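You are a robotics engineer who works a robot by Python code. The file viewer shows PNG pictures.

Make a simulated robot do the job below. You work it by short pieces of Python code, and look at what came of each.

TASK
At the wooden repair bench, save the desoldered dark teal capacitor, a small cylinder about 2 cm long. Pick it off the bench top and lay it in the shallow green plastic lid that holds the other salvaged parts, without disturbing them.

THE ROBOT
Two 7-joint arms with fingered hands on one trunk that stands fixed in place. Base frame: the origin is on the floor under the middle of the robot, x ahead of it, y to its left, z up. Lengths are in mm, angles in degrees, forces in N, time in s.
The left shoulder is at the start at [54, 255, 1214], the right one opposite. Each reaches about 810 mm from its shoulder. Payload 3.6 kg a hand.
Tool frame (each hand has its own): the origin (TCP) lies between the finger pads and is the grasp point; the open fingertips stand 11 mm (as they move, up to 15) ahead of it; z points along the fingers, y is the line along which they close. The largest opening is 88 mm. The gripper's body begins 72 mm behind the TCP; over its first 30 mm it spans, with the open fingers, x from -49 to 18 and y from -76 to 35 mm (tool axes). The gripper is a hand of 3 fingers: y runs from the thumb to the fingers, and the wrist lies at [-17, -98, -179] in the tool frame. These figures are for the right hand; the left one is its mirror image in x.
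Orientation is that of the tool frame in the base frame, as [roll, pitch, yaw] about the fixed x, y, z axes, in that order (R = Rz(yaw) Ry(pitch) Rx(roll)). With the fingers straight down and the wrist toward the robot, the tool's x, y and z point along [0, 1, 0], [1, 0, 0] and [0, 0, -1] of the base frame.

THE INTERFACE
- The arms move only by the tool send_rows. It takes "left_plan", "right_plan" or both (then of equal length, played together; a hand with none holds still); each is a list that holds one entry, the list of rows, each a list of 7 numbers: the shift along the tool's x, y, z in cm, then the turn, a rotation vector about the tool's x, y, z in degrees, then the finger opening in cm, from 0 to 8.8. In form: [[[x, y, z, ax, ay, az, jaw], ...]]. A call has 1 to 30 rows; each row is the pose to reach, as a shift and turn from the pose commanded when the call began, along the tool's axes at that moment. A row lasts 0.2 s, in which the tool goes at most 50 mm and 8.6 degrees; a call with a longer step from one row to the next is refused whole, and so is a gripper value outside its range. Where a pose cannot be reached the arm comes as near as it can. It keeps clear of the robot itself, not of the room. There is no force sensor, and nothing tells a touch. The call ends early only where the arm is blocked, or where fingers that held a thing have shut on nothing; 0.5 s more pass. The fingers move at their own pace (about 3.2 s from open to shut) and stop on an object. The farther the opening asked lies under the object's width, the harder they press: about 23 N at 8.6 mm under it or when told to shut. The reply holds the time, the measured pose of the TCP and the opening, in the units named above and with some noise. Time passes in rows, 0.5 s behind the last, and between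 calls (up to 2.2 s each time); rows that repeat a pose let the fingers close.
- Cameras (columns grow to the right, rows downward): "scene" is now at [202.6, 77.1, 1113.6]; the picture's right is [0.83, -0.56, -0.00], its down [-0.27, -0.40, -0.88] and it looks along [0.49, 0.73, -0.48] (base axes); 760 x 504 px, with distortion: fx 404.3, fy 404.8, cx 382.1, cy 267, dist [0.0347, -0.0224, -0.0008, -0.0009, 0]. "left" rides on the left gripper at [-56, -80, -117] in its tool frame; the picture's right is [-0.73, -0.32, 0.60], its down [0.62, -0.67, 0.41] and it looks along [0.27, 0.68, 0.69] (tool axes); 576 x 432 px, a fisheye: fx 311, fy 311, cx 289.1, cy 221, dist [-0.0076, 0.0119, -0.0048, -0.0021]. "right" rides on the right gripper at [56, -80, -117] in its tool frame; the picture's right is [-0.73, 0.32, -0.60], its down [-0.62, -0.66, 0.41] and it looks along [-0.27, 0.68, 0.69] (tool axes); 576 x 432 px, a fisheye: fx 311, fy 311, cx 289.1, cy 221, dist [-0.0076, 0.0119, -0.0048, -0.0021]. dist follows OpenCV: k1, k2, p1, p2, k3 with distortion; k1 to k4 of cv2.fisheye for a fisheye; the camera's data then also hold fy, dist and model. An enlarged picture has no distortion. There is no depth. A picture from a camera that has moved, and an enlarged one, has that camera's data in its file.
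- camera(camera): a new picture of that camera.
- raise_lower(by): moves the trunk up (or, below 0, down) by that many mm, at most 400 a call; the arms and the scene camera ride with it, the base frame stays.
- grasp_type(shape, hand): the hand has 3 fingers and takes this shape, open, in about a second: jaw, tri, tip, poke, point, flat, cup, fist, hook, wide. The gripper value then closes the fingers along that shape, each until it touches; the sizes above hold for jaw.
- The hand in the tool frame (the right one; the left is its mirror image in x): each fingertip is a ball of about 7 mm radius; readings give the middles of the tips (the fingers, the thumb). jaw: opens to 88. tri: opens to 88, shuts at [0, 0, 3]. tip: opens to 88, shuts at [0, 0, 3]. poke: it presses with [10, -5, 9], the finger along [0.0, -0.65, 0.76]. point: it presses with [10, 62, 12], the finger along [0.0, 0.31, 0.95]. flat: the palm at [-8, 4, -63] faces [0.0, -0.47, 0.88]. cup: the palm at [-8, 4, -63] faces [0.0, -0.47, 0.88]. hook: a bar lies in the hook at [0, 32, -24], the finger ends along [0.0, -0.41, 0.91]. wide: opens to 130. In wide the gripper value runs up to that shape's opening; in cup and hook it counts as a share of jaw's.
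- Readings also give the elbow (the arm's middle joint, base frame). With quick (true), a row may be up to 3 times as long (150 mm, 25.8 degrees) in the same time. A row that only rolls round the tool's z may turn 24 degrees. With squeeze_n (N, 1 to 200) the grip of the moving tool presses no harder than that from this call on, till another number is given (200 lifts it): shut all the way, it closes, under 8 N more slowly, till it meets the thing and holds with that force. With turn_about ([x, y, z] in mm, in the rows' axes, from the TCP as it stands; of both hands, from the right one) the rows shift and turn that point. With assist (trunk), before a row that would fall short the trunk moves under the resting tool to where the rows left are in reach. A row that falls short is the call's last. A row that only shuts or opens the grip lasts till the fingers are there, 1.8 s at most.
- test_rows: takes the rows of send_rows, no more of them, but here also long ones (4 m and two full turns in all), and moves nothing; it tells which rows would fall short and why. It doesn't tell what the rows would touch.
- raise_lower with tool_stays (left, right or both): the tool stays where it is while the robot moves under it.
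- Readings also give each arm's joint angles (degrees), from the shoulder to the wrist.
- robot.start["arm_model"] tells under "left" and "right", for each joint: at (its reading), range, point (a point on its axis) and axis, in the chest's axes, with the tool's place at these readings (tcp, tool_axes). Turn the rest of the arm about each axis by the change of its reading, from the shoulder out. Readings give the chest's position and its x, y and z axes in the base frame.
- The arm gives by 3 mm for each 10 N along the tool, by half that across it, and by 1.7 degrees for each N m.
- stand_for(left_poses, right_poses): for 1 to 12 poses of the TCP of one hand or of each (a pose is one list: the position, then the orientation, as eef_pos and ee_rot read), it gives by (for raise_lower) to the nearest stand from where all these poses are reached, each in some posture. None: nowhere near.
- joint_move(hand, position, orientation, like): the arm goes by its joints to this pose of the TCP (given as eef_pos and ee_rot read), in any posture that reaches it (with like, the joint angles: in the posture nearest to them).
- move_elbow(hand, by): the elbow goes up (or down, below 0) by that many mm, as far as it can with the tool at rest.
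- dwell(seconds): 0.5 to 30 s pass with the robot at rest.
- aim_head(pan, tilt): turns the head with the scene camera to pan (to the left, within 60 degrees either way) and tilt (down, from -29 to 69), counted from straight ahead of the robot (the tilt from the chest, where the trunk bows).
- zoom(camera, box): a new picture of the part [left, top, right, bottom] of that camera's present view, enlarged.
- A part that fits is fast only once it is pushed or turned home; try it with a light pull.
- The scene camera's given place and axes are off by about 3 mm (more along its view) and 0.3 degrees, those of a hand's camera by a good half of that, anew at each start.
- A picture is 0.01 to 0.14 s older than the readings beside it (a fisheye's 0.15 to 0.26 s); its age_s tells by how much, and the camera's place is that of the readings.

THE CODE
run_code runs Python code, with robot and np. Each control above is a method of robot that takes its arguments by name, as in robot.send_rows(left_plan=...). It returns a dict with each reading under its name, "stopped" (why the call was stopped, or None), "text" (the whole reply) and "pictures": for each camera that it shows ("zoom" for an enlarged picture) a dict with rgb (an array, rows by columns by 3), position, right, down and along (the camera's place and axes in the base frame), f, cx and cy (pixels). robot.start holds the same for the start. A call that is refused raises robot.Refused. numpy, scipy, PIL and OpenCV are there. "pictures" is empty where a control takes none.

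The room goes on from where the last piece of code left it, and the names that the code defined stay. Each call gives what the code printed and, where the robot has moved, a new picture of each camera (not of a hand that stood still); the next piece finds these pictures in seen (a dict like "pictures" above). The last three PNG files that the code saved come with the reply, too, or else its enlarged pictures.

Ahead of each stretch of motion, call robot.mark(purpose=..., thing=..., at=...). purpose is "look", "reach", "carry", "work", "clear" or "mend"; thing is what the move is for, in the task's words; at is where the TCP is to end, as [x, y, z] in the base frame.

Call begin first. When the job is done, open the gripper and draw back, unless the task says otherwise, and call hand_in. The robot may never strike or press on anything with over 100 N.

Request:
begin()

```text
The code runs in /workdir/runs/start0.
clock: 0.0
left_eef_pos: [358.0, 395.8, 1077.9]
left_ee_rot: [-179.9, 0.0, 90.0]
left_opening: 87.3
left_shape: jaw
left_fingertips: [[-9.9, 50.9, 3.2], [9.9, 51.5, 2.7], [-0.4, -51.0, 1.0]]
left_joint angles: [-5.4, 65.9, 35.7, 140.2, 68.8, -93.3, 33.3]
left_elbow: [55.8, 546.6, 1098.0]
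right_eef_pos: [413.7, 32.3, 1174.5]
right_ee_rot: [179.9, 0.0, 90.0]
right_opening: 87.7
right_shape: jaw
right_fingertips: [[9.9, 50.3, 2.9], [-9.4, 50.2, 2.4], [0.0, -50.2, 1.1]]
right_joint angles: [111.6, 8.0, -78.3, 108.7, -107.1, 104.2, -83.5]
right_elbow: [353.0, -268.5, 1310.3]
trunk travel left (down, up): [-357.0, 400.0]
chest position: [37.0, 2.7, 1214.9]
chest axes: [[0.9959, 0.0001, -0.0907], [-0.0002, 1.0, -0.0013], [0.0907, 0.0013, 0.9959]]
head pan, tilt: [56.2, 28.6]
at 0 s; pictures: scene, right, left
```

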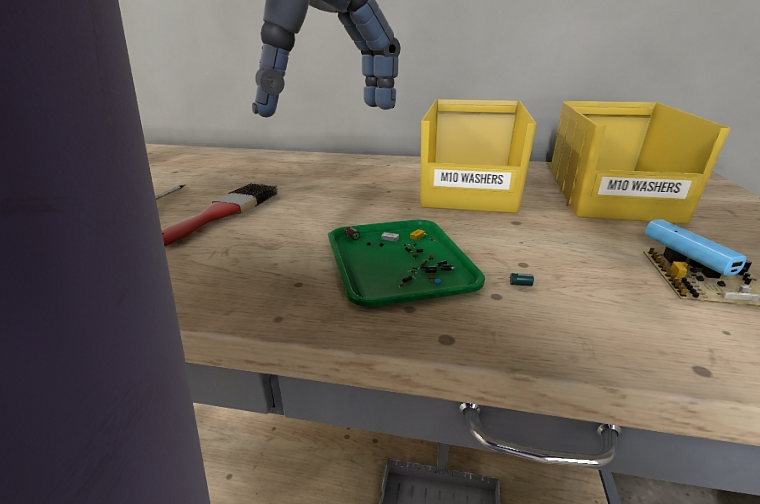

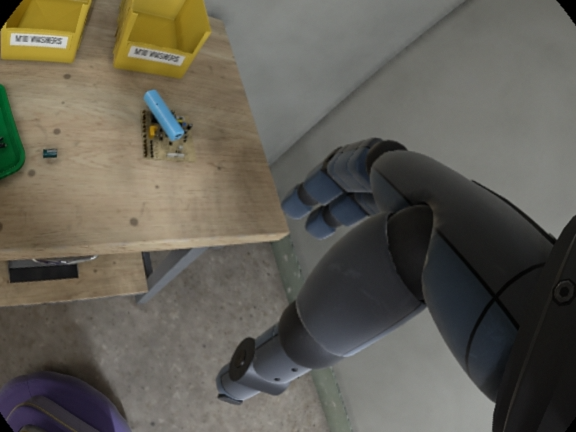

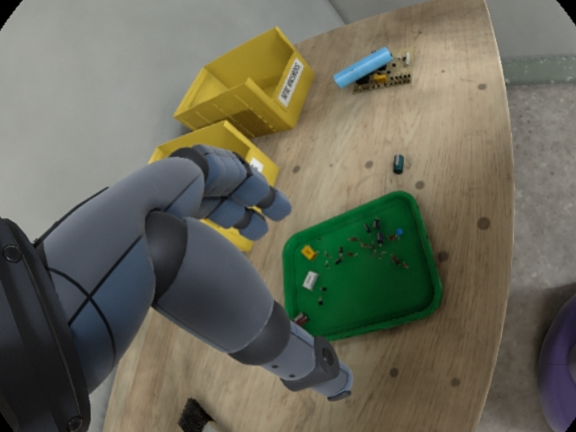

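```python
from PIL import Image
import cv2
S=robot.start
print(S.keys())
for k,p in S['pictures'].items():
    print(k,{a:b for a,b in p.items() if a!='rgb'})
print(S['arm_model'])
z1=robot.zoom(camera='scene',box=[470,245,570,315]); 
z2=robot.zoom(camera='left',box=[358,134,438,194])
z3=robot.zoom(camera='right',box=[10,123,90,183])
for z in (z1,z2,z3):
    p=z['pictures']['zoom']; print({a:b for a,b in p.items() if a!='rgb'},p['rgb'].shape)
```

```text
dict_keys(['stopped', 'text', 'clock', 'left_eef_pos', 'left_ee_rot', 'left_opening', 'left_shape', 'left_fingertips', 'left_joint angles', 'left_elbow', 'right_eef_pos', 'right_ee_rot', 'right_opening', 'right_shape', 'right_fingertips', 'right_joint angles', 'right_elbow', 'trunk travel left (down, up)', 'chest position', 'chest axes', 'head pan, tilt', 'pictures', 'arm_model'])
scene {'position': array([ 202.6,   77.1, 1113.6]), 'right': array([ 0.8309, -0.5563, -0.0014]), 'down': array([-0.2682, -0.3983, -0.8772]), 'along': array([ 0.4875,  0.7293, -0.4802]), 'f': 404.3, 'cx': 382.1, 'cy': 267.0, 'fy': 404.8, 'dist': array([ 0.0347, -0.0224, -0.0008, -0.0009,  0.    ]), 'model': 'radial', 'age_s': 0.026}
right {'position': array([ 331.1,   86.5, 1292.1]), 'right': array([ 0.3195, -0.7345,  0.5987]), 'down': array([-0.6653, -0.6238, -0.4103]), 'along': array([ 0.6748, -0.2673, -0.688 ]), 'f': 311.0, 'cx': 289.1, 'cy': 221.0, 'fy': 311.0, 'dist': array([-0.0076,  0.0119, -0.0048, -0.0021]), 'model': 'fisheye', 'age_s': 0.246}
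left {'position': array([ 277.4,  339.5, 1193.9]), 'right': array([-0.3183, -0.7363, -0.5972]), 'down': array([-0.6665,  0.6218, -0.4113]), 'along': array([ 0.6741,  0.2671, -0.6887]), 'f': 311.0, 'cx': 289.1, 'cy': 221.0, 'fy': 311.0, 'dist': array([-0.0076,  0.0119, -0.0048, -0.0021]), 'model': 'fisheye', 'age_s': 0.233}
{'left': {'at': [-5.42, 65.93, 35.68, 140.15, 68.8, -93.3, 33.33], 'range': [[-66.0, 170.0], [-23.0, 147.0], [-147.0, 147.0], [2.0, 144.0], [-164.0, 164.0], [-115.0, 115.0], [-172.0, 172.0]], 'point': [[16.8, 185.0, 0.9], [16.8, 253.0, 1.0], [13.3, 338.5, -36.9], [30.1, 545.0, -112.1], [101.9, 516.8, -53.8], [215.2, 409.2, 64.3], [252.2, 409.3, 23.6]], 'axis': [[0.0001, -1.0, -0.0013], [0.9958, 0.0002, -0.0919], [0.0376, -0.9136, 0.4049], [0.5128, -0.3302, -0.7925], [-0.5784, 0.5492, -0.6031], [-0.4061, -0.8351, -0.371], [-0.6729, -0.0014, 0.7397]], 'slides': [False, False, False, False, False, False, False], 'tcp': [329.1, 392.8, -104.9], 'tool_axes': [[-0.0004, 1.0, 0.0015], [0.9957, 0.0003, 0.0923], [0.0923, 0.0016, -0.9957]]}, 'right': {'at': [111.55, 7.96, -78.34, 108.72, -107.09, 104.18, -83.5], 'range': [[-66.0, 170.0], [-23.0, 147.0], [-147.0, 147.0], [2.0, 144.0], [-164.0, 164.0], [-115.0, 115.0], [-172.0, 172.0]], 'point': [[16.9, -188.2, 0.4], [16.9, -256.2, 0.3], [103.0, -269.2, 34.6], [305.5, -271.2, 121.5], [308.6, -177.3, 143.9], [260.3, 11.3, 165.2], [297.3, 11.4, 124.5]], 'axis': [[0.0001, -1.0, -0.0013], [0.3697, 0.0012, -0.9292], [0.9202, -0.1389, 0.3659], [-0.3881, -0.2013, 0.8994], [-0.2468, 0.9629, 0.1091], [-0.7347, -0.1125, -0.669], [0.6731, 0.0019, -0.7396]], 'slides': [False, False, False, False, False, False, False], 'tcp': [374.2, 28.5, -3.9], 'tool_axes': [[-0.0008, 1.0, 0.0018], [0.9957, 0.0006, 0.0924], [0.0924, 0.0019, -0.9957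]]}}
{'position': array([ 202.6,   77.1, 1113.6]), 'right': array([ 0.8309, -0.5563, -0.0014]), 'down': array([-0.2682, -0.3983, -0.8772]), 'along': array([ 0.4875,  0.7293, -0.4802]), 'f': 2920.7, 'cx': -612.8, 'cy': 158.4, 'age_s': 0.026} (505, 760, 3)
{'position': array([ 277.4,  339.5, 1193.9]), 'right': array([-0.3183, -0.7363, -0.5972]), 'down': array([-0.6665,  0.6218, -0.4113]), 'along': array([ 0.6741,  0.2671, -0.6887]), 'f': 1860.4, 'cx': -420.8, 'cy': 661.0, 'age_s': 0.233} (576, 576, 3)
{'position': array([ 331.1,   86.5, 1292.1]), 'right': array([ 0.3195, -0.7345,  0.5987]), 'down': array([-0.6653, -0.6238, -0.4103]), 'along': array([ 0.6748, -0.2673, -0.688 ]), 'f': 997.9, 'cx': 1325.2, 'cy': 592.1, 'age_s': 0.246} (576, 576, 3)
at 0 s; pictures: 002_zoom.png, 003_zoom.png, 004_zoom.png
```

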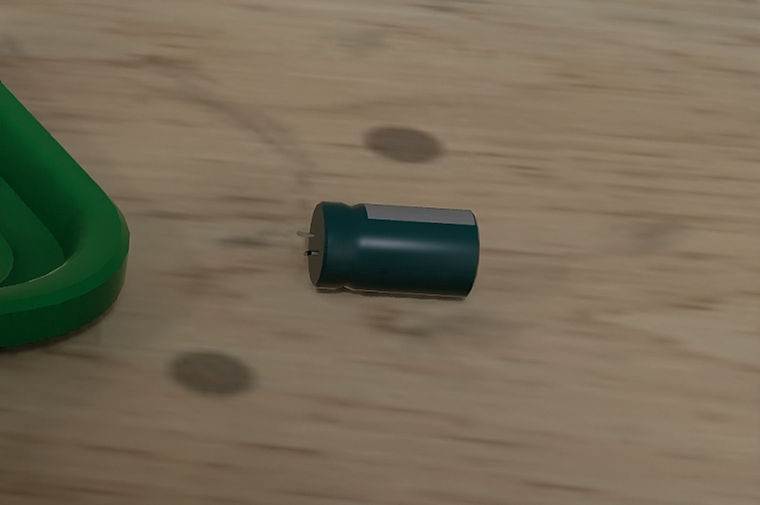

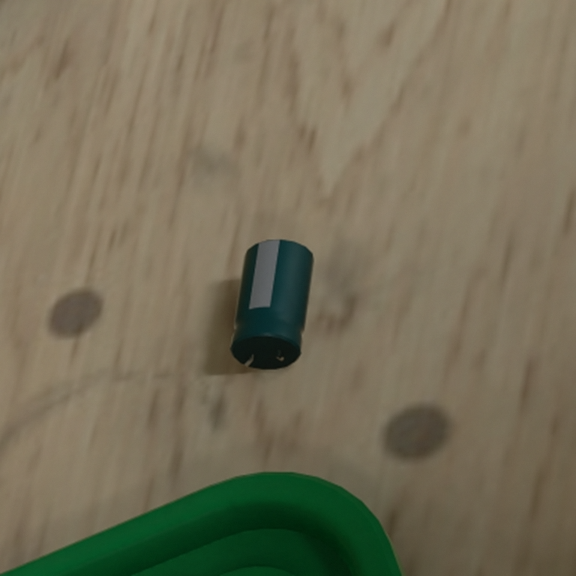

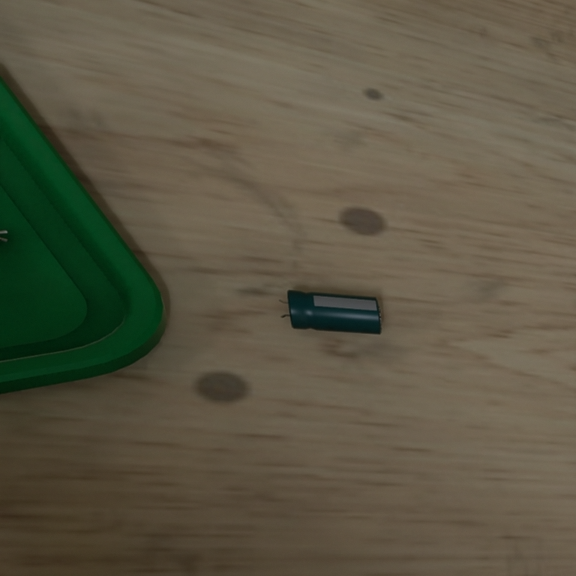

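```python
def ray(p,u,v):
    m=p.get('model')
    fx=p['f']; fy=p.get('fy',fx)
    K=np.array([[fx,0,p['cx']],[0,fy,p['cy']],[0,0,1.]])
    pt=np.array([[[u,v]]],float)
    if m=='fisheye': x,y=cv2.fisheye.undistortPoints(pt,K,np.array(p['dist'],float))[0,0]
    elif m=='radial': x,y=cv2.undistortPoints(pt,K,np.array(p['dist'],float))[0,0]
    else: x,y=(u-p['cx'])/fx,(v-p['cy'])/fy
    d=x*np.array(p['right'])+y*np.array(p['down'])+np.array(p['along'])
    return np.array(p['position'],float),d/np.linalg.norm(d)
def tri(obs):
    A=np.zeros((3,3));b=np.zeros(3);rs=[ray(*o) for o in obs]
    for o,d in rs:
        M=np.eye(3)-np.outer(d,d);A+=M;b+=M@o
    X=np.linalg.solve(A,b)
    return X.round(1),[round(np.linalg.norm(np.cross(X-o,d)),1) for o,d in rs]
def onz(p,u,v,z):
    o,d=ray(p,u,v); return o+d*(z-o[2])/d[2]
def proj(p,X):
    X=np.atleast_2d(np.array(X,float))-np.array(p['position'])
    c=np.stack([X@np.array(p['right']),X@np.array(p['down']),X@np.array(p['along'])],1)
    fx=p['f']; fy=p.get('fy',fx)
    K=np.array([[fx,0,p['cx']],[0,fy,p['cy']],[0,0,1.]])
    m=p.get('model')
    if m=='fisheye': return cv2.fisheye.projectPoints(c[None],np.zeros(3),np.zeros(3),K,np.array(p['dist'],float))[0].reshape(-1,2)
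    return cv2.projectPoints(c,np.zeros(3),np.zeros(3),K,np.array(p['dist'],float) if m else np.zeros(5))[0].reshape(-1,2)
a,b,c=[z['pictures']['zoom'] for z in (z1,z2,z3)]
print('knot1',tri([(a,402,144),(b,75,312),(c,362,221)]))
print('knot2',tri([(a,212,373),(b,416,432),(c,221,387)]))
print('cap centre',tri([(a,394,249),(b,272,303),(c,335,312)]))
print('cap lead end',tri([(a,318,245),(b,265,352),(c,290,309)]))
print('stripe corner',tri([(a,368,219),(b,270,306),(c,314,307)]))
print('stripe corner2',tri([(a,476,225),(b,279,240),(c,377,311)]))
z4=robot.zoom(camera='scene',box=[320,205,495,320]); 
z5=robot.zoom(camera='left',box=[272,180,452,350])
```

```text
knot1 (array([549.1, 321.2, 900.4]), [np.float64(3.6), np.float64(0.9), np.float64(3.1)])
knot2 (array([475.4, 292.9, 900.3]), [np.float64(3.9), np.float64(1.2), np.float64(3.3)])
cap centre (array([513.4, 294.8, 906.3]), [np.float64(3.7), np.float64(1.0), np.float64(3.2)])
cap lead end (array([505.6, 301.7, 906.1]), [np.float64(3.8), np.float64(1.0), np.float64(3.2)])
stripe corner (array([508.3, 296.1, 912. ]), [np.float64(3.6), np.float64(1.2), np.float64(3.1)])
stripe corner2 (array([519.5, 286.7, 911.8]), [np.float64(3.5), np.float64(1.1), np.float64(2.9)])
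at 0 s; pictures: 005_zoom.png, 006_zoom.png
```

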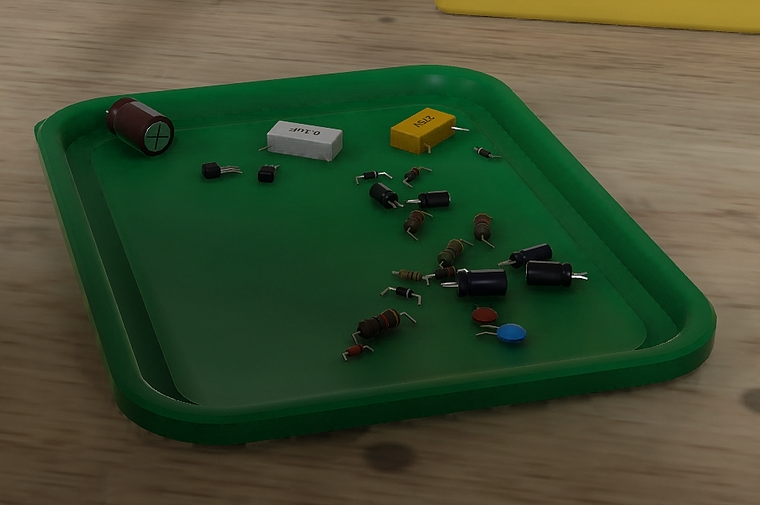

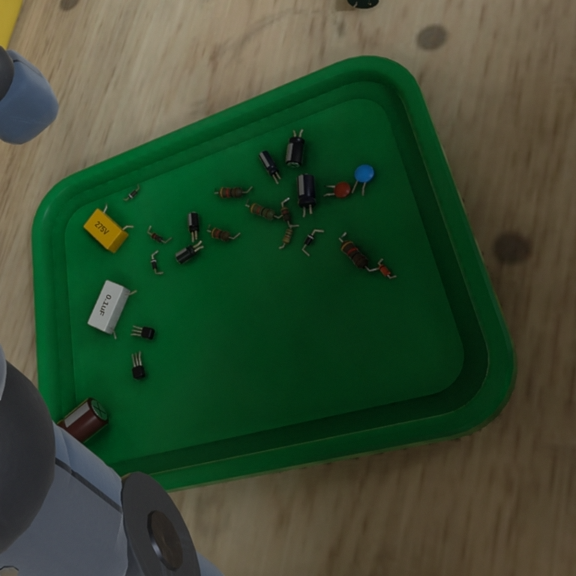

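```python
d_,e_=z4['pictures']['zoom'],z5['pictures']['zoom']
print('blue',tri([(d_,512,332),(e_,364,173)]))
print('red',tri([(d_,484,314),(e_,342,189)]))
print('white',tri([(d_,305,132),(e_,106,305)]))
print('knot',tri([(d_,388,457),(e_,511,248)]))
print('floor corner',tri([(d_,200,404),(e_,440,392)]))
for pair in ([(a,402,144),(b,75,312)],[(b,75,312),(c,362,221)],[(a,402,144),(c,362,221)],[(a,212,373),(b,416,432)],[(b,416,432),(c,221,387)],[(b,272,303),(c,335,312)],[(a,394,249),(b,272,303)]):
    print(tri(pair))
def topview(p,z,x0,x1,y0,y1,s=3):
    # image: up = +x, left = +y
    xs=x1-np.arange(int((x1-x0)*s))/s; ys=y1-np.arange(int((y1-y0)*s))/s
    X,Y=np.meshgrid(xs,ys,indexing='ij')
    uv=proj(p,np.stack([X.ravel(),Y.ravel(),np.full(X.size,z)],1)).astype(np.float32)
    im=cv2.remap(np.ascontiguousarray(p['rgb']),uv[:,0].reshape(X.shape),uv[:,1].reshape(X.shape),cv2.INTER_CUBIC)
    im=np.clip(im*1.5,0,255).astype(np.uint8)
    for x in range(int(np.ceil(x0/20))*20,int(x1),20):
        r=int((x1-x)*s); cv2.line(im,(0,r),(12,r),(255,255,0),1); cv2.putText(im,str(x),(14,r+4),0,0.4,(255,255,0))
        for y in range(int(np.ceil(y0/20))*20,int(y1),20):
            cv2.circle(im,(int((y1-y)*s),r),1,(255,255,0),-1)
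    for y in range(int(np.ceil(y0/20))*20,int(y1),20):
        r=int((y1-y)*s); cv2.putText(im,str(y),(r-12,14),0,0.4,(255,255,0))
    return im
z6=robot.zoom(camera='left',box=[240,120,480,360]); f_=z6['pictures']['zoom']
z7=robot.zoom(camera='scene',box=[310,180,560,345]); g_=z7['pictures']['zoom']
Image.fromarray(topview(f_,902,340,600,250,530)).save('top_left.png')
Image.fromarray(topview(g_,902,340,600,250,530)).save('top_scene.png')
```

```text
blue (array([448.3, 344.3, 899.8]), [np.float64(1.9), np.float64(1.9)])
red (array([448.1, 354.3, 900.1]), [np.float64(1.8), np.float64(1.8)])
white (array([468.8, 460.6, 903.2]), [np.float64(2.3), np.float64(2.3)])
knot (array([395.8, 323.4, 896.5]), [np.float64(1.8), np.float64(1.8)])
floor corner (array([373.5, 369.1, 892.7]), [np.float64(4.3), np.float64(4.3)])
(array([554.1, 321.3, 897. ]), [np.float64(1.2), np.float64(1.2)])
(array([545.9, 322.1, 903.5]), [np.float64(0.5), np.float64(0.5)])
(array([546.4, 318.6, 903.1]), [np.float64(3.2), np.float64(3.2)])
(array([479.8, 292.7, 896.9]), [np.float64(1.4), np.float64(1.4)])
(array([472.8, 294.1, 903.1]), [np.float64(1.0), np.float64(1.0)])
(array([510.5, 295.9, 909.2]), [np.float64(0.7), np.float64(0.7)])
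(array([518. , 294.6, 903. ]), [np.float64(1.3), np.float64(1.3)])
at 0 s; pictures: top_left.png, top_scene.png
```

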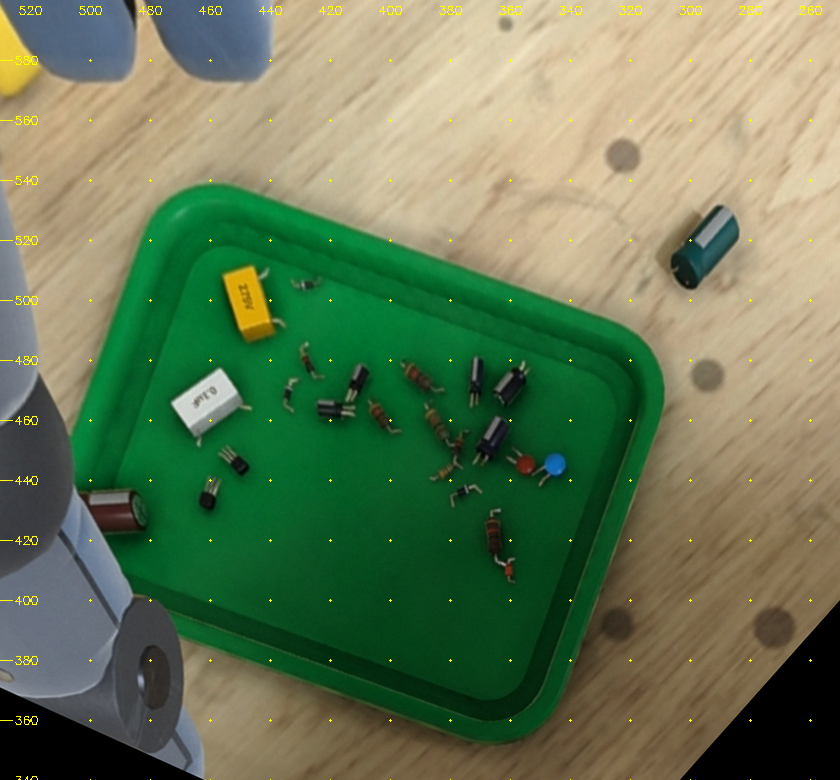

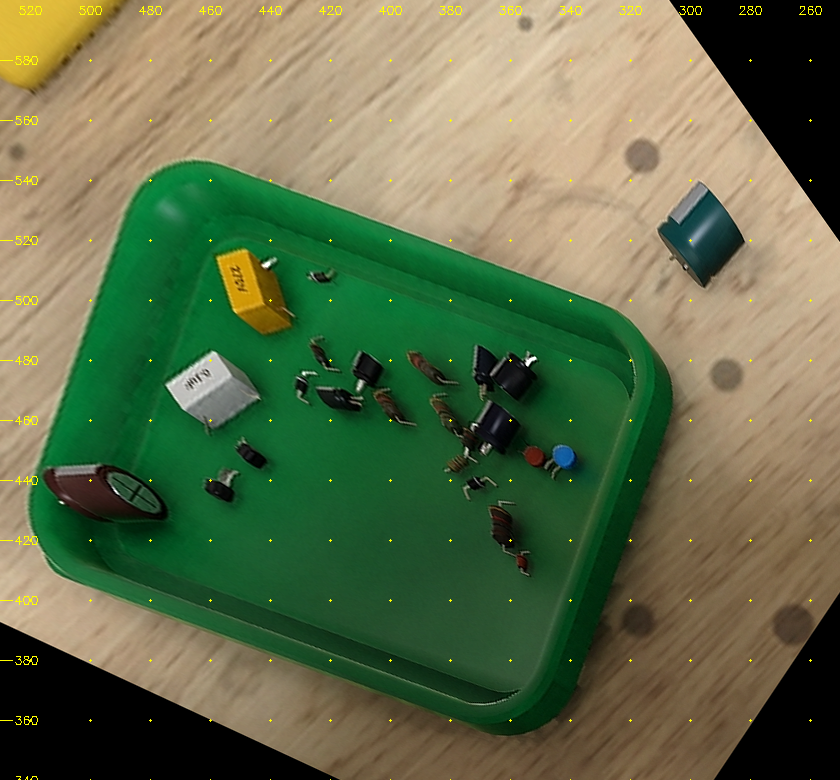

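```python
from scipy.spatial.transform import Rotation as Rot
def Rm(rpy): return Rot.from_euler('xyz',rpy,degrees=True).as_matrix()
def mkrows(p0,R0,poses):
    rows=[]
    for p,R,j in poses:
        rows.append([float(v) for v in list(R0.T@(np.array(p)-p0)/10)+list(Rot.from_matrix(R0.T@R).as_rotvec(degrees=True))+[j/10]])
    return [rows]
def sm(t): return t*t*(3-2*t)
def bez(P,s):
    P=[np.array(q,float) for q in P]
    while len(P)>1: P=[(1-s)*P[i]+s*P[i+1] for i in range(len(P)-1)]
    return P[0]
p0=np.array(S['left_eef_pos']);R0=Rm(S['left_ee_rot'])
hover=np.array([512.5,295,955.])
N=13
poses=[]
for i in range(1,N+1):
    s=sm(i/N)
    poses.append((bez([p0,[500,303,1040],hover],s),Rm([180,0,90+50*sm(min(1,i/(N-1)))]),max(30,87-57*i/10)))
plan=mkrows(p0,R0,poses)
print(robot.test_rows(left_plan=plan)['text'])
print(robot.test_rows(left_plan=mkrows(p0,R0,poses+[([512.5,295,912],Rm([180,0,140]),30),([512.5,295,960],Rm([180,0,140]),30),([420,411,960],Rm([180,0,140]),30),([420,411,914],Rm([180,0,140]),30)]))['text'])
print(robot.stand_for(left_poses=[[512.5,295,912,180,0,140],[420,411,914,180,0,140]])['text'])
z8=robot.zoom(camera='scene',box=[240,10,410,125]); h_=z8['pictures']['zoom']
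tips=p0+np.array(S['left_fingertips'])@R0.T
im=np.ascontiguousarray(h_['rgb']).copy()
for t,uv in zip(tips,proj(h_,tips)):
    dep=(t-h_['position'])@h_['along']
    cv2.circle(im,tuple(int(round(v)) for v in uv),int(7*h_['f']/dep),(255,0,0),1)
Image.fromarray(im).save('tips_scene.png')
z9=robot.zoom(camera='left',box=[190,170,430,410]); i_=z9['pictures']['zoom']
def drawballs(p,tips,r=7,im=None):
    if im is None: im=np.ascontiguousarray(p['rgb']).copy()
    for t in tips:
        d=t-p['position']; d/=np.linalg.norm(d); u=np.cross(d,[0,0,1.]);u/=np.linalg.norm(u);v=np.cross(d,u)
        an=np.linspace(0,2*np.pi,40)
        pts=proj(p,t+r*(np.outer(np.cos(an),u)+np.outer(np.sin(an),v)))
        cv2.polylines(im,[np.round(pts).astype(np.int32)],True,(255,0,0),1)
    return im
Image.fromarray(drawballs(i_,tips)).save('tips_left.png')
```

```text
every row is in reach
left fingertips at the last pose, as now bent (base frame): [[552.0, 326.0, 954.0], [537.0, 339.0, 954.0], [479.0, 255.0, 956.0]]
every row is in reach
left fingertips at the last pose, as now bent (base frame): [[460.0, 442.0, 913.0], [444.0, 455.0, 913.0], [386.0, 371.0, 915.0]]
by: 0.0
at 0 s; pictures: scene, tips_scene.png, tips_left.png
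```

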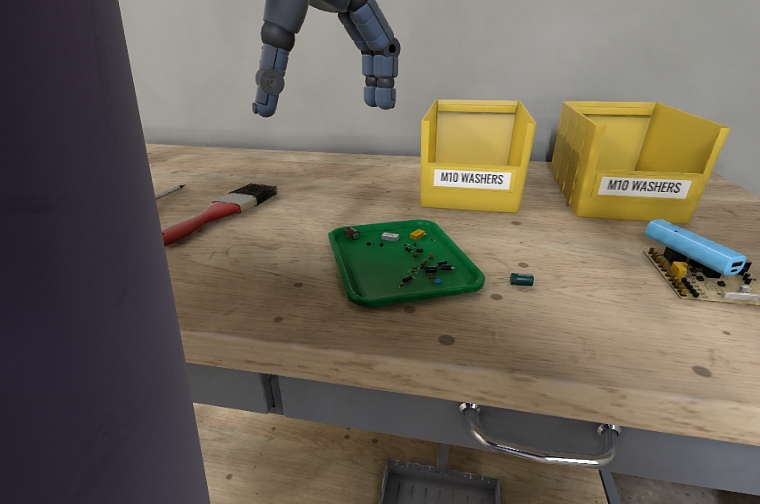

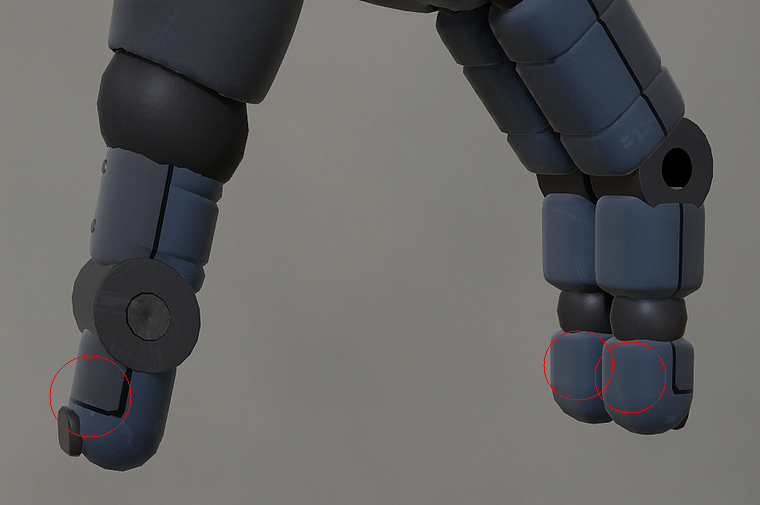

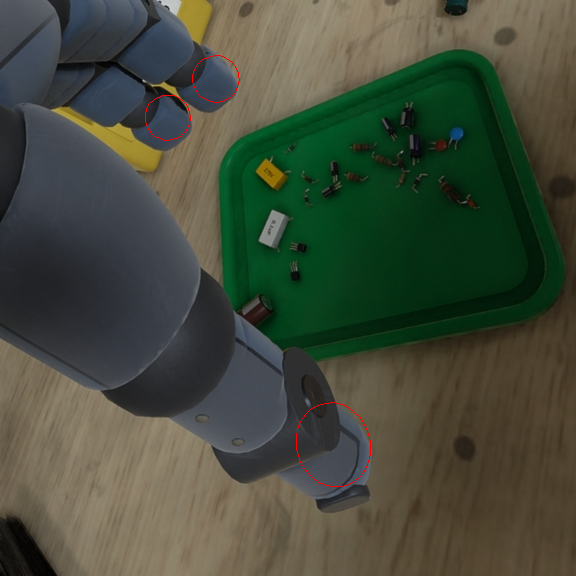

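```python
from scipy.optimize import least_squares
def topgray(p,z,x0,x1,y0,y1,s):
    xs=x1-np.arange(int((x1-x0)*s))/s; ys=y1-np.arange(int((y1-y0)*s))/s
    X,Y=np.meshgrid(xs,ys,indexing='ij')
    uv=proj(p,np.stack([X.ravel(),Y.ravel(),np.full(X.size,z)],1)).astype(np.float32)
    return cv2.remap(np.ascontiguousarray(p['rgb']),uv[:,0].reshape(X.shape),uv[:,1].reshape(X.shape),cv2.INTER_CUBIC)
P0=S['pictures']
# knots, from the left picture
kn=[onz(P0['left'],u,v,902) for u,v in [(366,169),(420,184),(444,256),(484,224),(299,169),(394,373),(456,382),(478,67),(360,138)]]
print(np.round(kn))
def findknot(p,X,rad=13):
    s=6
    im=topgray(p,X[2],X[0]-rad,X[0]+rad,X[1]-rad,X[1]+rad,s).astype(float)
    g=cv2.GaussianBlur(im[...,:2].mean(2),(0,0),2)
    g2=cv2.GaussianBlur(g,(0,0),8)
    r,c_=np.unravel_index(g2.argmin(),g2.shape)
    th=(g[r,c_]+np.percentile(g,60))/2
    n,l=cv2.connectedComponents((g<th).astype(np.uint8))
    m=l==l[r,c_]; rr,cc=np.nonzero(m)
    Q=np.array([X[0]+rad-rr.mean()/s,X[1]+rad-cc.mean()/s,X[2]])
    vis=np.clip(im*1.4,0,255).astype(np.uint8); cv2.circle(vis,(int(cc.mean()),int(rr.mean())),int(np.sqrt(m.sum()/np.pi)),(255,0,0),1)
    return proj(p,Q)[0],vis
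def knotobs(cam,pic,tag):
    out=[];vs=[]
    H,W=pic['rgb'].shape[:2]
    for k,X in enumerate(kn):
        u,v=proj(pic,X)[0]
        if not(5<u<W-5 and 5<v<H-5): vs.append(np.zeros((156,156,3),np.uint8));continue
        w=60 if cam=='scene' else 48
        l=int(np.clip(u-w,0,W-2*w));t=int(np.clip(v-w*.7,0,H-1.4*w))
        p=robot.zoom(camera=cam,box=[l,t,l+2*w,t+int(1.4*w)])['pictures']['zoom']
        uv,vis=findknot(p,X); out.append((cam,tag,k,{a:b for a,b in p.items() if a!='rgb'},uv)); vs.append(cv2.resize(vis,(156,156)))
    return out,np.hstack(vs)
OBS=[];V=[]
for cam in ('scene','left','right'):
    o,v=knotobs(cam,P0[cam],0);OBS+=o;V.append(v)
Image.fromarray(np.vstack(V)).save('knots.png')
```

```text
[[546. 329. 902.]
 [476. 293. 902.]
 [392. 323. 902.]
 [390. 272. 902.]
 [632. 403. 902.]
 [323. 424. 902.]
 [285. 378. 902.]
 [555. 112. 902.]
 [597. 306. 902.]]
at 0 s; pictures: knots.png
```

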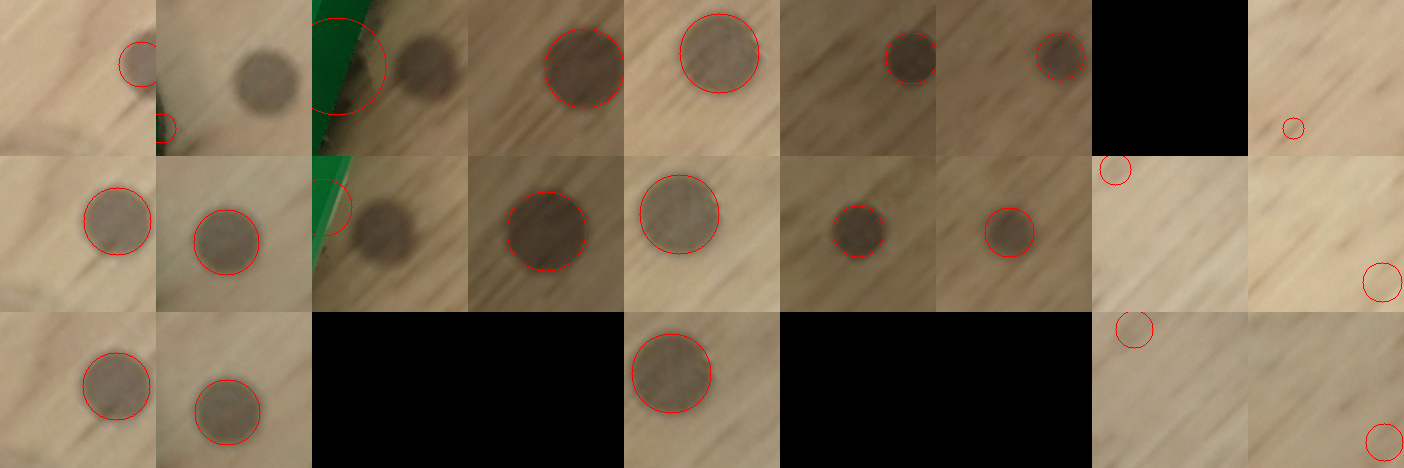

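```python
kn=[np.array(k,float) for k in [[548,322.5,902],[475,294,902],[392,324,902],[390.5,272,902],[635,407,902],[323.5,424,902],[285,378.5,902],[592,361.5,902]]]
def findknot(p,X,rad=11):
    s=6
    im=topgray(p,X[2],X[0]-rad,X[0]+rad,X[1]-rad,X[1]+rad,s).astype(float)
    g=cv2.GaussianBlur(im[...,:2].mean(2),(0,0),2)
    H,W=g.shape; rr,cc=np.mgrid[:H,:W]; dist=np.hypot(rr-H/2,cc-W/2)/s
    g2=cv2.GaussianBlur(g,(0,0),6)+1000*(dist>4)
    r,c_=np.unravel_index(g2.argmin(),g2.shape)
    th=(g[r,c_]+np.percentile(g,65))/2
    n,l=cv2.connectedComponents(cv2.morphologyEx(((g<th)&(dist<8.5)).astype(np.uint8),cv2.MORPH_OPEN,cv2.getStructuringElement(cv2.MORPH_ELLIPSE,(19,19))))
    m=l==l[r,c_]; rr,cc=np.nonzero(m)
    Q=np.array([X[0]+rad-rr.mean()/s,X[1]+rad-cc.mean()/s,X[2]])
    vis=np.clip(im*1.4,0,255).astype(np.uint8); cv2.circle(vis,(int(cc.mean()),int(rr.mean())),int(np.sqrt(m.sum()/np.pi)),(255,0,0),1)
    return proj(p,Q)[0],vis
def knotobs(cam,pic,tag):
    out=[];vs=[]
    H,W=pic['rgb'].shape[:2]
    for k,X in enumerate(kn):
        if cam=='scene': X=X+[1,-7,0]
        u,v=proj(pic,X)[0]
        if not(5<u<W-5 and 5<v<H-5): vs.append(np.zeros((156,156,3),np.uint8));continue
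        w=60 if cam=='scene' else 48
        l=int(np.clip(u-w,0,W-2*w));t=int(np.clip(v-w*.7,0,H-1.4*w))
        p=robot.zoom(camera=cam,box=[l,t,l+2*w,t+int(1.4*w)])['pictures']['zoom']
        uv,vis=findknot(p,X); out.append((cam,tag,k,{a:b for a,b in p.items() if a!='rgb'},uv)); vs.append(cv2.resize(vis,(156,156)))
    return out,np.hstack(vs)
OBS=[];V=[]
for cam in ('scene','left','right'):
    o,v=knotobs(cam,P0[cam],0);OBS+=o;V.append(v)
Image.fromarray(np.vstack(V)).save('knots.png')
def corr(p,e):
    C=np.stack([p['right'],p['down'],p['along']],1)
    C2=C@Rot.from_rotvec(e[3:],degrees=True).as_matrix()
    q=dict(p);q['position']=np.array(p['position'])+C@e[:3];q['right'],q['down'],q['along']=C2.T
    return q
CI={'scene':0,'left':1,'right':2}
def BA(OBS,known=()):
    def res(x):
        E=x[:18].reshape(3,6);z=x[18];K=x[19:].reshape(-1,2);r=[]
        r+=list(E[0]/[3,3,4.5,.3,.3,.3])+list(E[1]/[1.8,1.8,2.5,.18,.18,.18])+list(E[2]/[1.8,1.8,2.5,.18,.18,.18])
        r+=list(((K-np.array(kn)[:,:2])/100).ravel())
        for cam,tag,k,p,uv in OBS:
            o,d=ray(corr(p,E[CI[cam]]),*uv); r+=list(np.cross(np.r_[K[k],z]-o,d)/0.35)
        for cam,p,uv,X,sg in known:
            o,d=ray(corr(p,E[CI[cam]]),*uv); r+=list(np.cross(X-o,d)/sg)
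        return np.array(r)
    s=least_squares(res,np.r_[np.zeros(18),902,np.array(kn)[:,:2].ravel()],diff_step=None,x_scale=1.)
    cov=np.linalg.inv(s.jac.T@s.jac)
    print('z',s.x[18],'+-',np.sqrt(cov[18,18]),'cost',s.cost);print(s.x[:18].reshape(3,6).round(2))
    return s.x[:18].reshape(3,6),s.x[18]
E,zt=BA(OBS)
KN=[('scene',h_,(123,429),tips[2],1.0),('scene',h_,(645,393),tips[0],1.5),('scene',h_,(591,385),tips[1],1.5)]
E,zt=BA(OBS,KN)
A_,B_,C_=corr(a,E[0]),corr(b,E[1]),corr(c,E[2])
print('cap centre',tri([(A_,394,249),(B_,272,303),(C_,335,312)]))
print('cap lead end',tri([(A_,318,245),(B_,265,352),(C_,290,309)]))
```

```text
z 898.4513114643956 +- 3.4056858727932906 cost 3.6197875681381704
[[-3.39 -1.8  -4.02 -0.18 -0.23  0.13]
 [ 0.54  0.32 -0.42  0.   -0.06  0.01]
 [ 0.35 -0.75  3.06 -0.05  0.11  0.01]]
z 900.9075752375686 +- 2.0041100798282137 cost 5.449544661244771
[[-2.61 -3.25 -4.75 -0.16 -0.24  0.18]
 [ 0.34 -0.86 -1.28  0.06 -0.03 -0.  ]
 [ 0.63 -0.94  2.89 -0.03  0.13  0.04]]
cap centre (array([513.9, 294.4, 907.1]), [np.float64(0.1), np.float64(0.2), np.float64(0.2)])
cap lead end (array([506.1, 301.3, 906.9]), [np.float64(0.1), np.float64(0.1), np.float64(0.1)])
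at 0 s; pictures: knots.png
```

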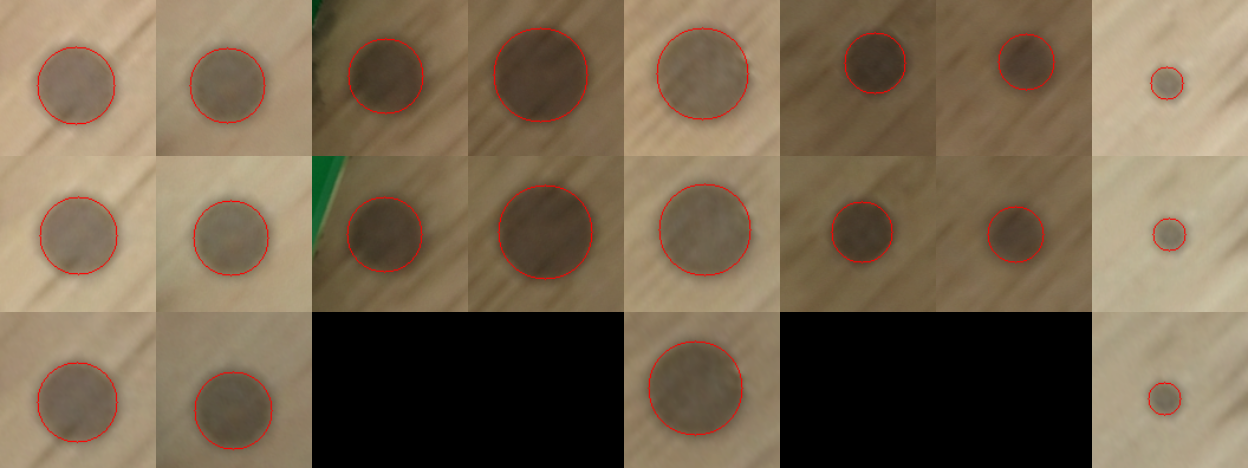

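```python
hover=np.array([513.5,294.6,945.])
YAW=139.
N=13
poses=[]
for i in range(1,N+1):
    s=sm(i/N)
    poses.append((bez([p0,[505,300,1040],hover],s),Rm([180,0,90+(YAW-90)*sm(min(1,i/(N-1)))]),max(28,87-59*i/11)))
robot.mark(purpose='reach',thing='dark teal capacitor',at=[513.5,294.6,914])
r=robot.send_rows(left_plan=mkrows(p0,R0,poses))
print(r['text'])
pc,Rc=hover.copy(),Rm([180,0,YAW])
```

```text
clock: 4.0
left_eef_pos: [512.1, 293.8, 948.0]
left_ee_rot: [179.8, -0.1, 138.6]
left_opening: 27.5
left_shape: jaw
left_fingertips: [[-10.2, 22.1, 3.5], [10.7, 22.0, 3.6], [-0.5, -21.9, 2.8]]
left_joint angles: [-59.6, 144.8, 39.5, 111.4, 63.0, -71.1, 130.7]
left_elbow: [303.6, 418.6, 1310.3]
right_eef_pos: [413.8, 32.2, 1174.4]
right_ee_rot: [-180.0, 0.1, 90.1]
right_opening: 87.7
right_shape: jaw
right_fingertips: [[9.9, 50.3, 2.9], [-9.4, 50.2, 2.4], [0.0, -50.2, 1.1]]
right_joint angles: [111.6, 7.8, -78.3, 108.7, -107.0, 104.3, -83.4]
right_elbow: [353.0, -268.5, 1310.3]
left joints allow a turn about the tool's z of: [160.0, -20.0]
trunk travel left (down, up): [-357.0, 400.0]
chest position: [39.3, 0.4, 1215.6]
chest axes: [[0.9958, -0.0001, -0.0916], [0.0, 1.0, -0.0007], [0.0916, 0.0007, 0.9958]]
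head pan, tilt: [56.2, 28.6]
at 4 s; pictures: scene, left
```

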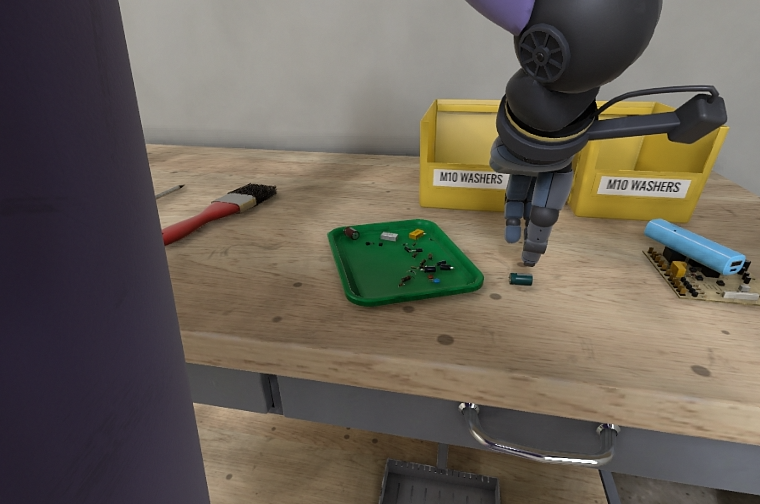

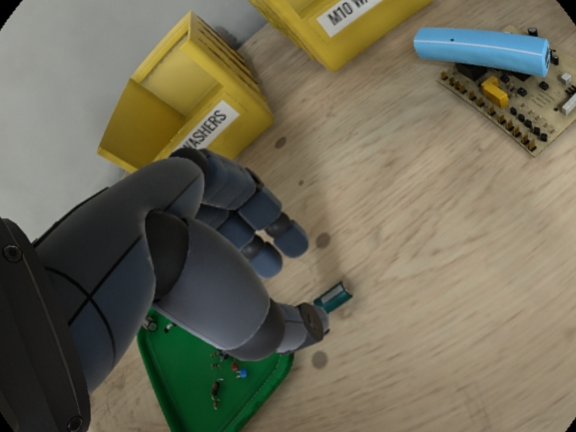

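```python
def tcp_from_cam(p):
    Ct=np.stack([P0['left']['right'],P0['left']['down'],P0['left']['along']],1); Ct=R0.T@Ct
    off=R0.T@(P0['left']['position']-p0)
    R=np.stack([p['right'],p['down'],p['along']],1)@Ct.T
    return (p['position']-R@off).round(1),Rot.from_matrix(R).as_euler('xyz',degrees=True).round(1)
P1={k:robot.camera(camera=k) for k in ('scene','left')}
print(P1['left']['text'])
P1={k:v['pictures'][k] for k,v in P1.items()}
print(tcp_from_cam(seen['left']),tcp_from_cam(P1['left']))
print({a_:b_ for a_,b_ in P1['scene'].items() if a_!='rgb'})
o1,v1=knotobs('left',P1['left'],1);o2,v2=knotobs('scene',P1['scene'],1)
Image.fromarray(np.vstack([v1,v2])).save('knots.png')
j_=robot.zoom(camera='scene',box=[460,210,590,296])['pictures']['zoom']
k_=robot.zoom(camera='left',box=[235,210,375,350])['pictures']['zoom']
pm,rm=tcp_from_cam(k_)
tips1=pm+np.array(r['left_fingertips'])@Rm(rm).T
Image.fromarray(drawballs(corr(j_,E[0]),tips1)).save('s.png')
Image.fromarray(drawballs(corr(k_,E[1]),tips1)).save('l.png')
```

```text
taken
(array([512.6, 296.1, 948.3]), array([179.8,  -0.2, 138.7])) (array([512.6, 296.1, 948.3]), array([179.8,  -0.2, 138.7]))
{'position': array([ 203.5,   76.5, 1113.3]), 'right': array([ 0.8308, -0.5565, -0.0023]), 'down': array([-0.2689, -0.3978, -0.8772]), 'along': array([ 0.4872,  0.7294, -0.4801]), 'f': 404.3, 'cx': 382.1, 'cy': 267.0, 'fy': 404.8, 'dist': array([ 0.0347, -0.0224, -0.0008, -0.0009,  0.    ]), 'model': 'radial', 'age_s': 0.035}
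at 4 s; pictures: knots.png, s.png, l.png
```

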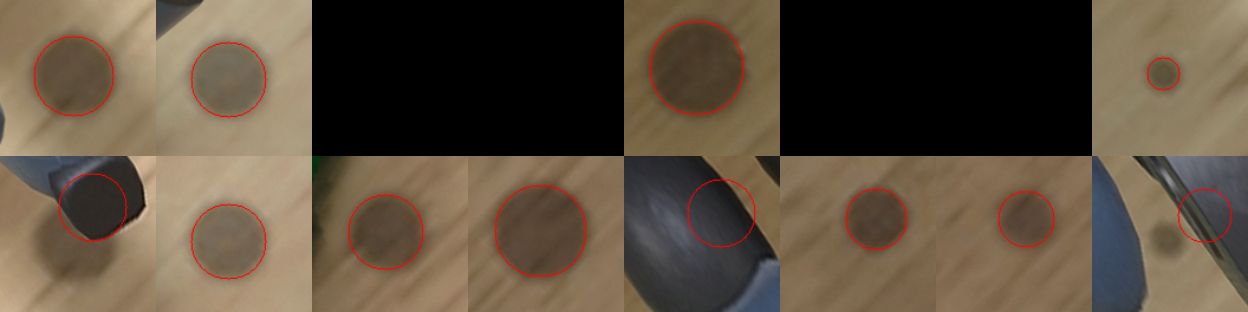

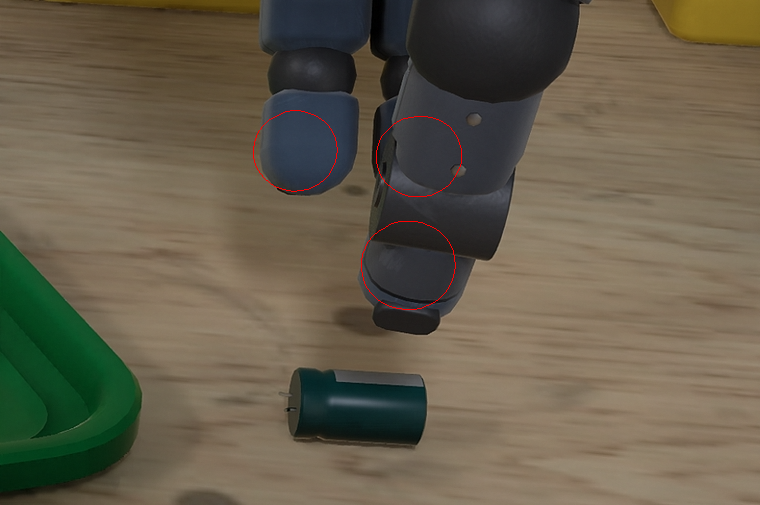

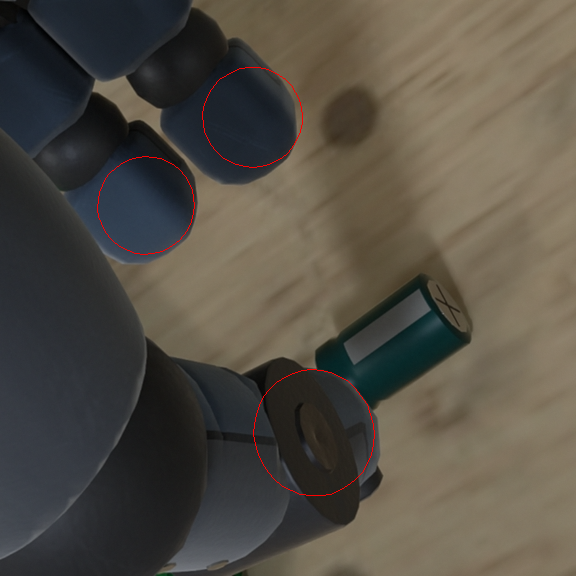

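```python
OB2=OBS+o1+[o for o in o2 if o[2] in (1,2,3,5,6)]
PAIRS=[[('scene',1,j_,(474,119)),('left',1,k_,(168,566))],[('scene',1,j_,(458,171)),('left',1,k_,(230,564))]]
keys=[('scene',0),('scene',1),('left',0),('left',1),('right',0)]
def BA2(OBS,PAIRS,keys,known=()):
    nk=len(kn);n=len(keys)
    def cp(x,cam,tag,p):
        E=x[:18].reshape(3,6);D=x[19+2*nk:].reshape(-1,6)
        return corr(p,E[CI[cam]]+D[keys.index((cam,tag))])
    def res(x):
        E=x[:18].reshape(3,6);z=x[18];K=x[19:19+2*nk].reshape(-1,2);D=x[19+2*nk:].reshape(-1,6);r=[]
        r+=list(E[0]/[3,3,4.5,.3,.3,.3])+list(E[1]/[1.8,1.8,2.5,.18,.18,.18])+list(E[2]/[1.8,1.8,2.5,.18,.18,.18])
        r+=list((D/[.8,.8,.8,.08,.08,.08]).ravel())
        r+=list(((K-np.array(kn)[:,:2])/100).ravel())
        for cam,tag,k,p,uv in OBS:
            o,d=ray(cp(x,cam,tag,p),*uv); r+=list(np.cross(np.r_[K[k],z]-o,d)/0.2)
        for pr in PAIRS:
            (oa,da),(ob,db)=[ray(cp(x,cam,tag,p),*uv) for cam,tag,p,uv in pr]
            nn=np.cross(da,db);r.append((oa-ob)@nn/np.linalg.norm(nn)/0.3)
        for cam,tag,p,uv,X,sg in known:
            o,d=ray(cp(x,cam,tag,p),*uv); r+=list(np.cross(X-o,d)/sg)
        return np.array(r)
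    s=least_squares(res,np.r_[np.zeros(18),902,np.array(kn)[:,:2].ravel(),np.zeros(6*n)])
    cov=np.linalg.inv(s.jac.T@s.jac)
    print('z',s.x[18],'+-',np.sqrt(cov[18,18]),'cost',s.cost);print(s.x[:18].reshape(3,6).round(2));print(s.x[19+2*nk:].reshape(-1,6).round(2))
    return (lambda cam,tag,p:cp(s.x,cam,tag,p)),s.x[18],s.x
CP,zt,xs_=BA2(OB2,PAIRS,keys)
J_,K_=CP('scene',1,j_),CP('left',1,k_)
A_,B_,C_=CP('scene',0,a),CP('left',0,b),CP('right',0,c)
print('cap centre',tri([(A_,394,249),(B_,272,303),(C_,335,312),(J_,358,406)]))
print('cap lead end',tri([(A_,318,245),(B_,265,352),(C_,290,309)]))
print('finger +x',tri([(J_,309,149),(K_,137,205)]))
print('thumb',tri([(J_,416,272),(K_,316,437)]))
print('cap top end',onz(K_,447,305,zt+6.2))
print('tips by reading',np.array(r['left_eef_pos'])+np.array(r['left_fingertips'])@Rm(r['left_ee_rot']).T)
D_,E_=CP('scene',0,d_),CP('left',0,e_)
print('blue',tri([(D_,512,332),(E_,364,173)]))
print('red',tri([(D_,484,314),(E_,342,189)]))
print('lead tips',tri([(D_,414,322),(E_,345,234)]),tri([(D_,419,304),(E_,323,233)]),tri([(D_,381,298),(E_,308,255)]),tri([(D_,242,171),(E_,132,326)]))
print('knot',tri([(D_,388,457),(E_,511,248)]))
Image.fromarray(topview(K_,zt+6.2,485,545,265,325,10)).save('t.png')
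```

```text
z 900.2723005021905 +- 1.8571131746782215 cost 13.01759791108649
[[-3.25 -2.52 -4.43 -0.18 -0.35  0.2 ]
 [ 0.48  0.4  -1.12 -0.08  0.16  0.  ]
 [-0.7  -0.86  2.84 -0.06  0.03 -0.07]]
[[-0.21 -0.24 -0.13 -0.02 -0.   -0.02]
 [-0.02  0.06 -0.01  0.01 -0.02  0.03]
 [-0.27 -0.25 -0.24  0.02 -0.06  0.  ]
 [ 0.36  0.33  0.12 -0.03  0.09 -0.  ]
 [-0.14 -0.17  0.29 -0.01  0.01 -0.01]]
cap centre (array([512.1, 295. , 906.4]), [np.float64(0.0), np.float64(0.2), np.float64(0.2), np.float64(0.2)])
cap lead end (array([504.3, 301.9, 906.3]), [np.float64(0.1), np.float64(0.1), np.float64(0.1)])
finger +x (array([517. , 317.3, 945.7]), [np.float64(0.3), np.float64(0.3)])
thumb (array([496.6, 277.8, 944.1]), [np.float64(0.2), np.float64(0.2)])
cap top end [519.98578232 288.35141633 906.4723005 ]
tips by reading [[534.36962273 303.64509787 944.55936758]
 [518.62629394 317.39186181 944.49549664]
 [497.9951111  277.05266367 945.12270351]]
blue (array([442.8, 344.2, 903.7]), [np.float64(0.1), np.float64(0.1)])
red (array([442.5, 354. , 904.1]), [np.float64(0.0), np.float64(0.0)])
lead tips (array([428.2, 363.1, 902.1]), [np.float64(0.1), np.float64(0.1)]) (array([434.1, 369.2, 902.1]), [np.float64(0.5), np.float64(0.5)]) (array([430.4, 378.8, 900.8]), [np.float64(0.2), np.float64(0.2)]) (array([442.9, 454.1, 904.9]), [np.float64(4.9), np.float64(4.9)])
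knot (array([391. , 323.6, 900.1]), [np.float64(0.1), np.float64(0.1)])
at 4 s; pictures: t.png
```

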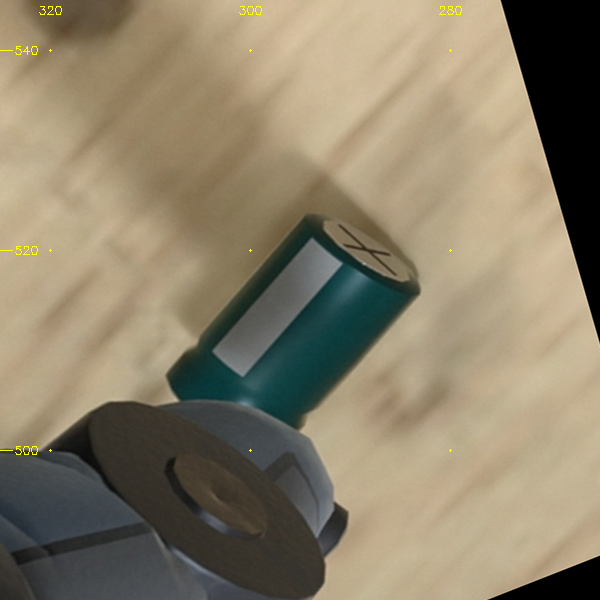

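```python
pm=np.array(r['left_eef_pos'])
delta=np.array([513.5,294.8,912.6])-pm
poses=[(pc+delta*sm(i/5),Rm([180,0,YAW+0.4*sm(i/5)]),28) for i in range(1,6)]
plan=mkrows(pc,Rc,poses)
t=robot.test_rows(left_plan=plan);print(t['text'])
if 'every row is in reach' in t['text']:
    robot.mark(purpose='reach',thing='dark teal capacitor',at=[513.5,294.8,912.6])
    r=robot.send_rows(left_plan=plan);print(r['text'])
    pc,Rc=poses[-1][0],poses[-1][1]
    l_=robot.zoom(camera='scene',box=[455,232,585,318])['pictures']['zoom']
    m_=robot.zoom(camera='left',box=[235,210,375,350])['pictures']['zoom']
```

```text
every row is in reach
left fingertips at the last pose, as now bent (base frame): [[536.0, 305.0, 908.0], [521.0, 318.0, 908.0], [500.0, 278.0, 908.0]]
clock: 5.3
left_eef_pos: [512.9, 292.7, 913.7]
left_ee_rot: [179.9, -0.1, 139.3]
left_opening: 27.5
left_shape: jaw
left_fingertips: [[-10.2, 22.1, 3.5], [10.7, 22.0, 3.6], [-0.5, -21.9, 2.8]]
left_joint angles: [-64.8, 146.6, 38.6, 108.5, 59.8, -69.3, 134.0]
left_elbow: [313.2, 410.4, 1286.3]
right_eef_pos: [413.8, 32.2, 1174.3]
right_ee_rot: [-180.0, 0.1, 90.0]
right_opening: 87.7
right_shape: jaw
right_fingertips: [[9.9, 50.3, 2.9], [-9.4, 50.2, 2.4], [0.0, -50.2, 1.1]]
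right_joint angles: [111.6, 7.8, -78.3, 108.7, -107.0, 104.3, -83.4]
right_elbow: [353.0, -268.5, 1310.3]
left joints allow a turn about the tool's z of: [140.0, 0.0]
trunk travel left (down, up): [-357.0, 400.0]
chest position: [39.4, 0.4, 1215.6]
chest axes: [[0.9958, -0.0001, -0.0917], [0.0, 1.0, -0.0008], [0.0917, 0.0008, 0.9958]]
head pan, tilt: [56.2, 28.6]
at 5 s; pictures: scene, left, 077_zoom.png, 078_zoom.png
```

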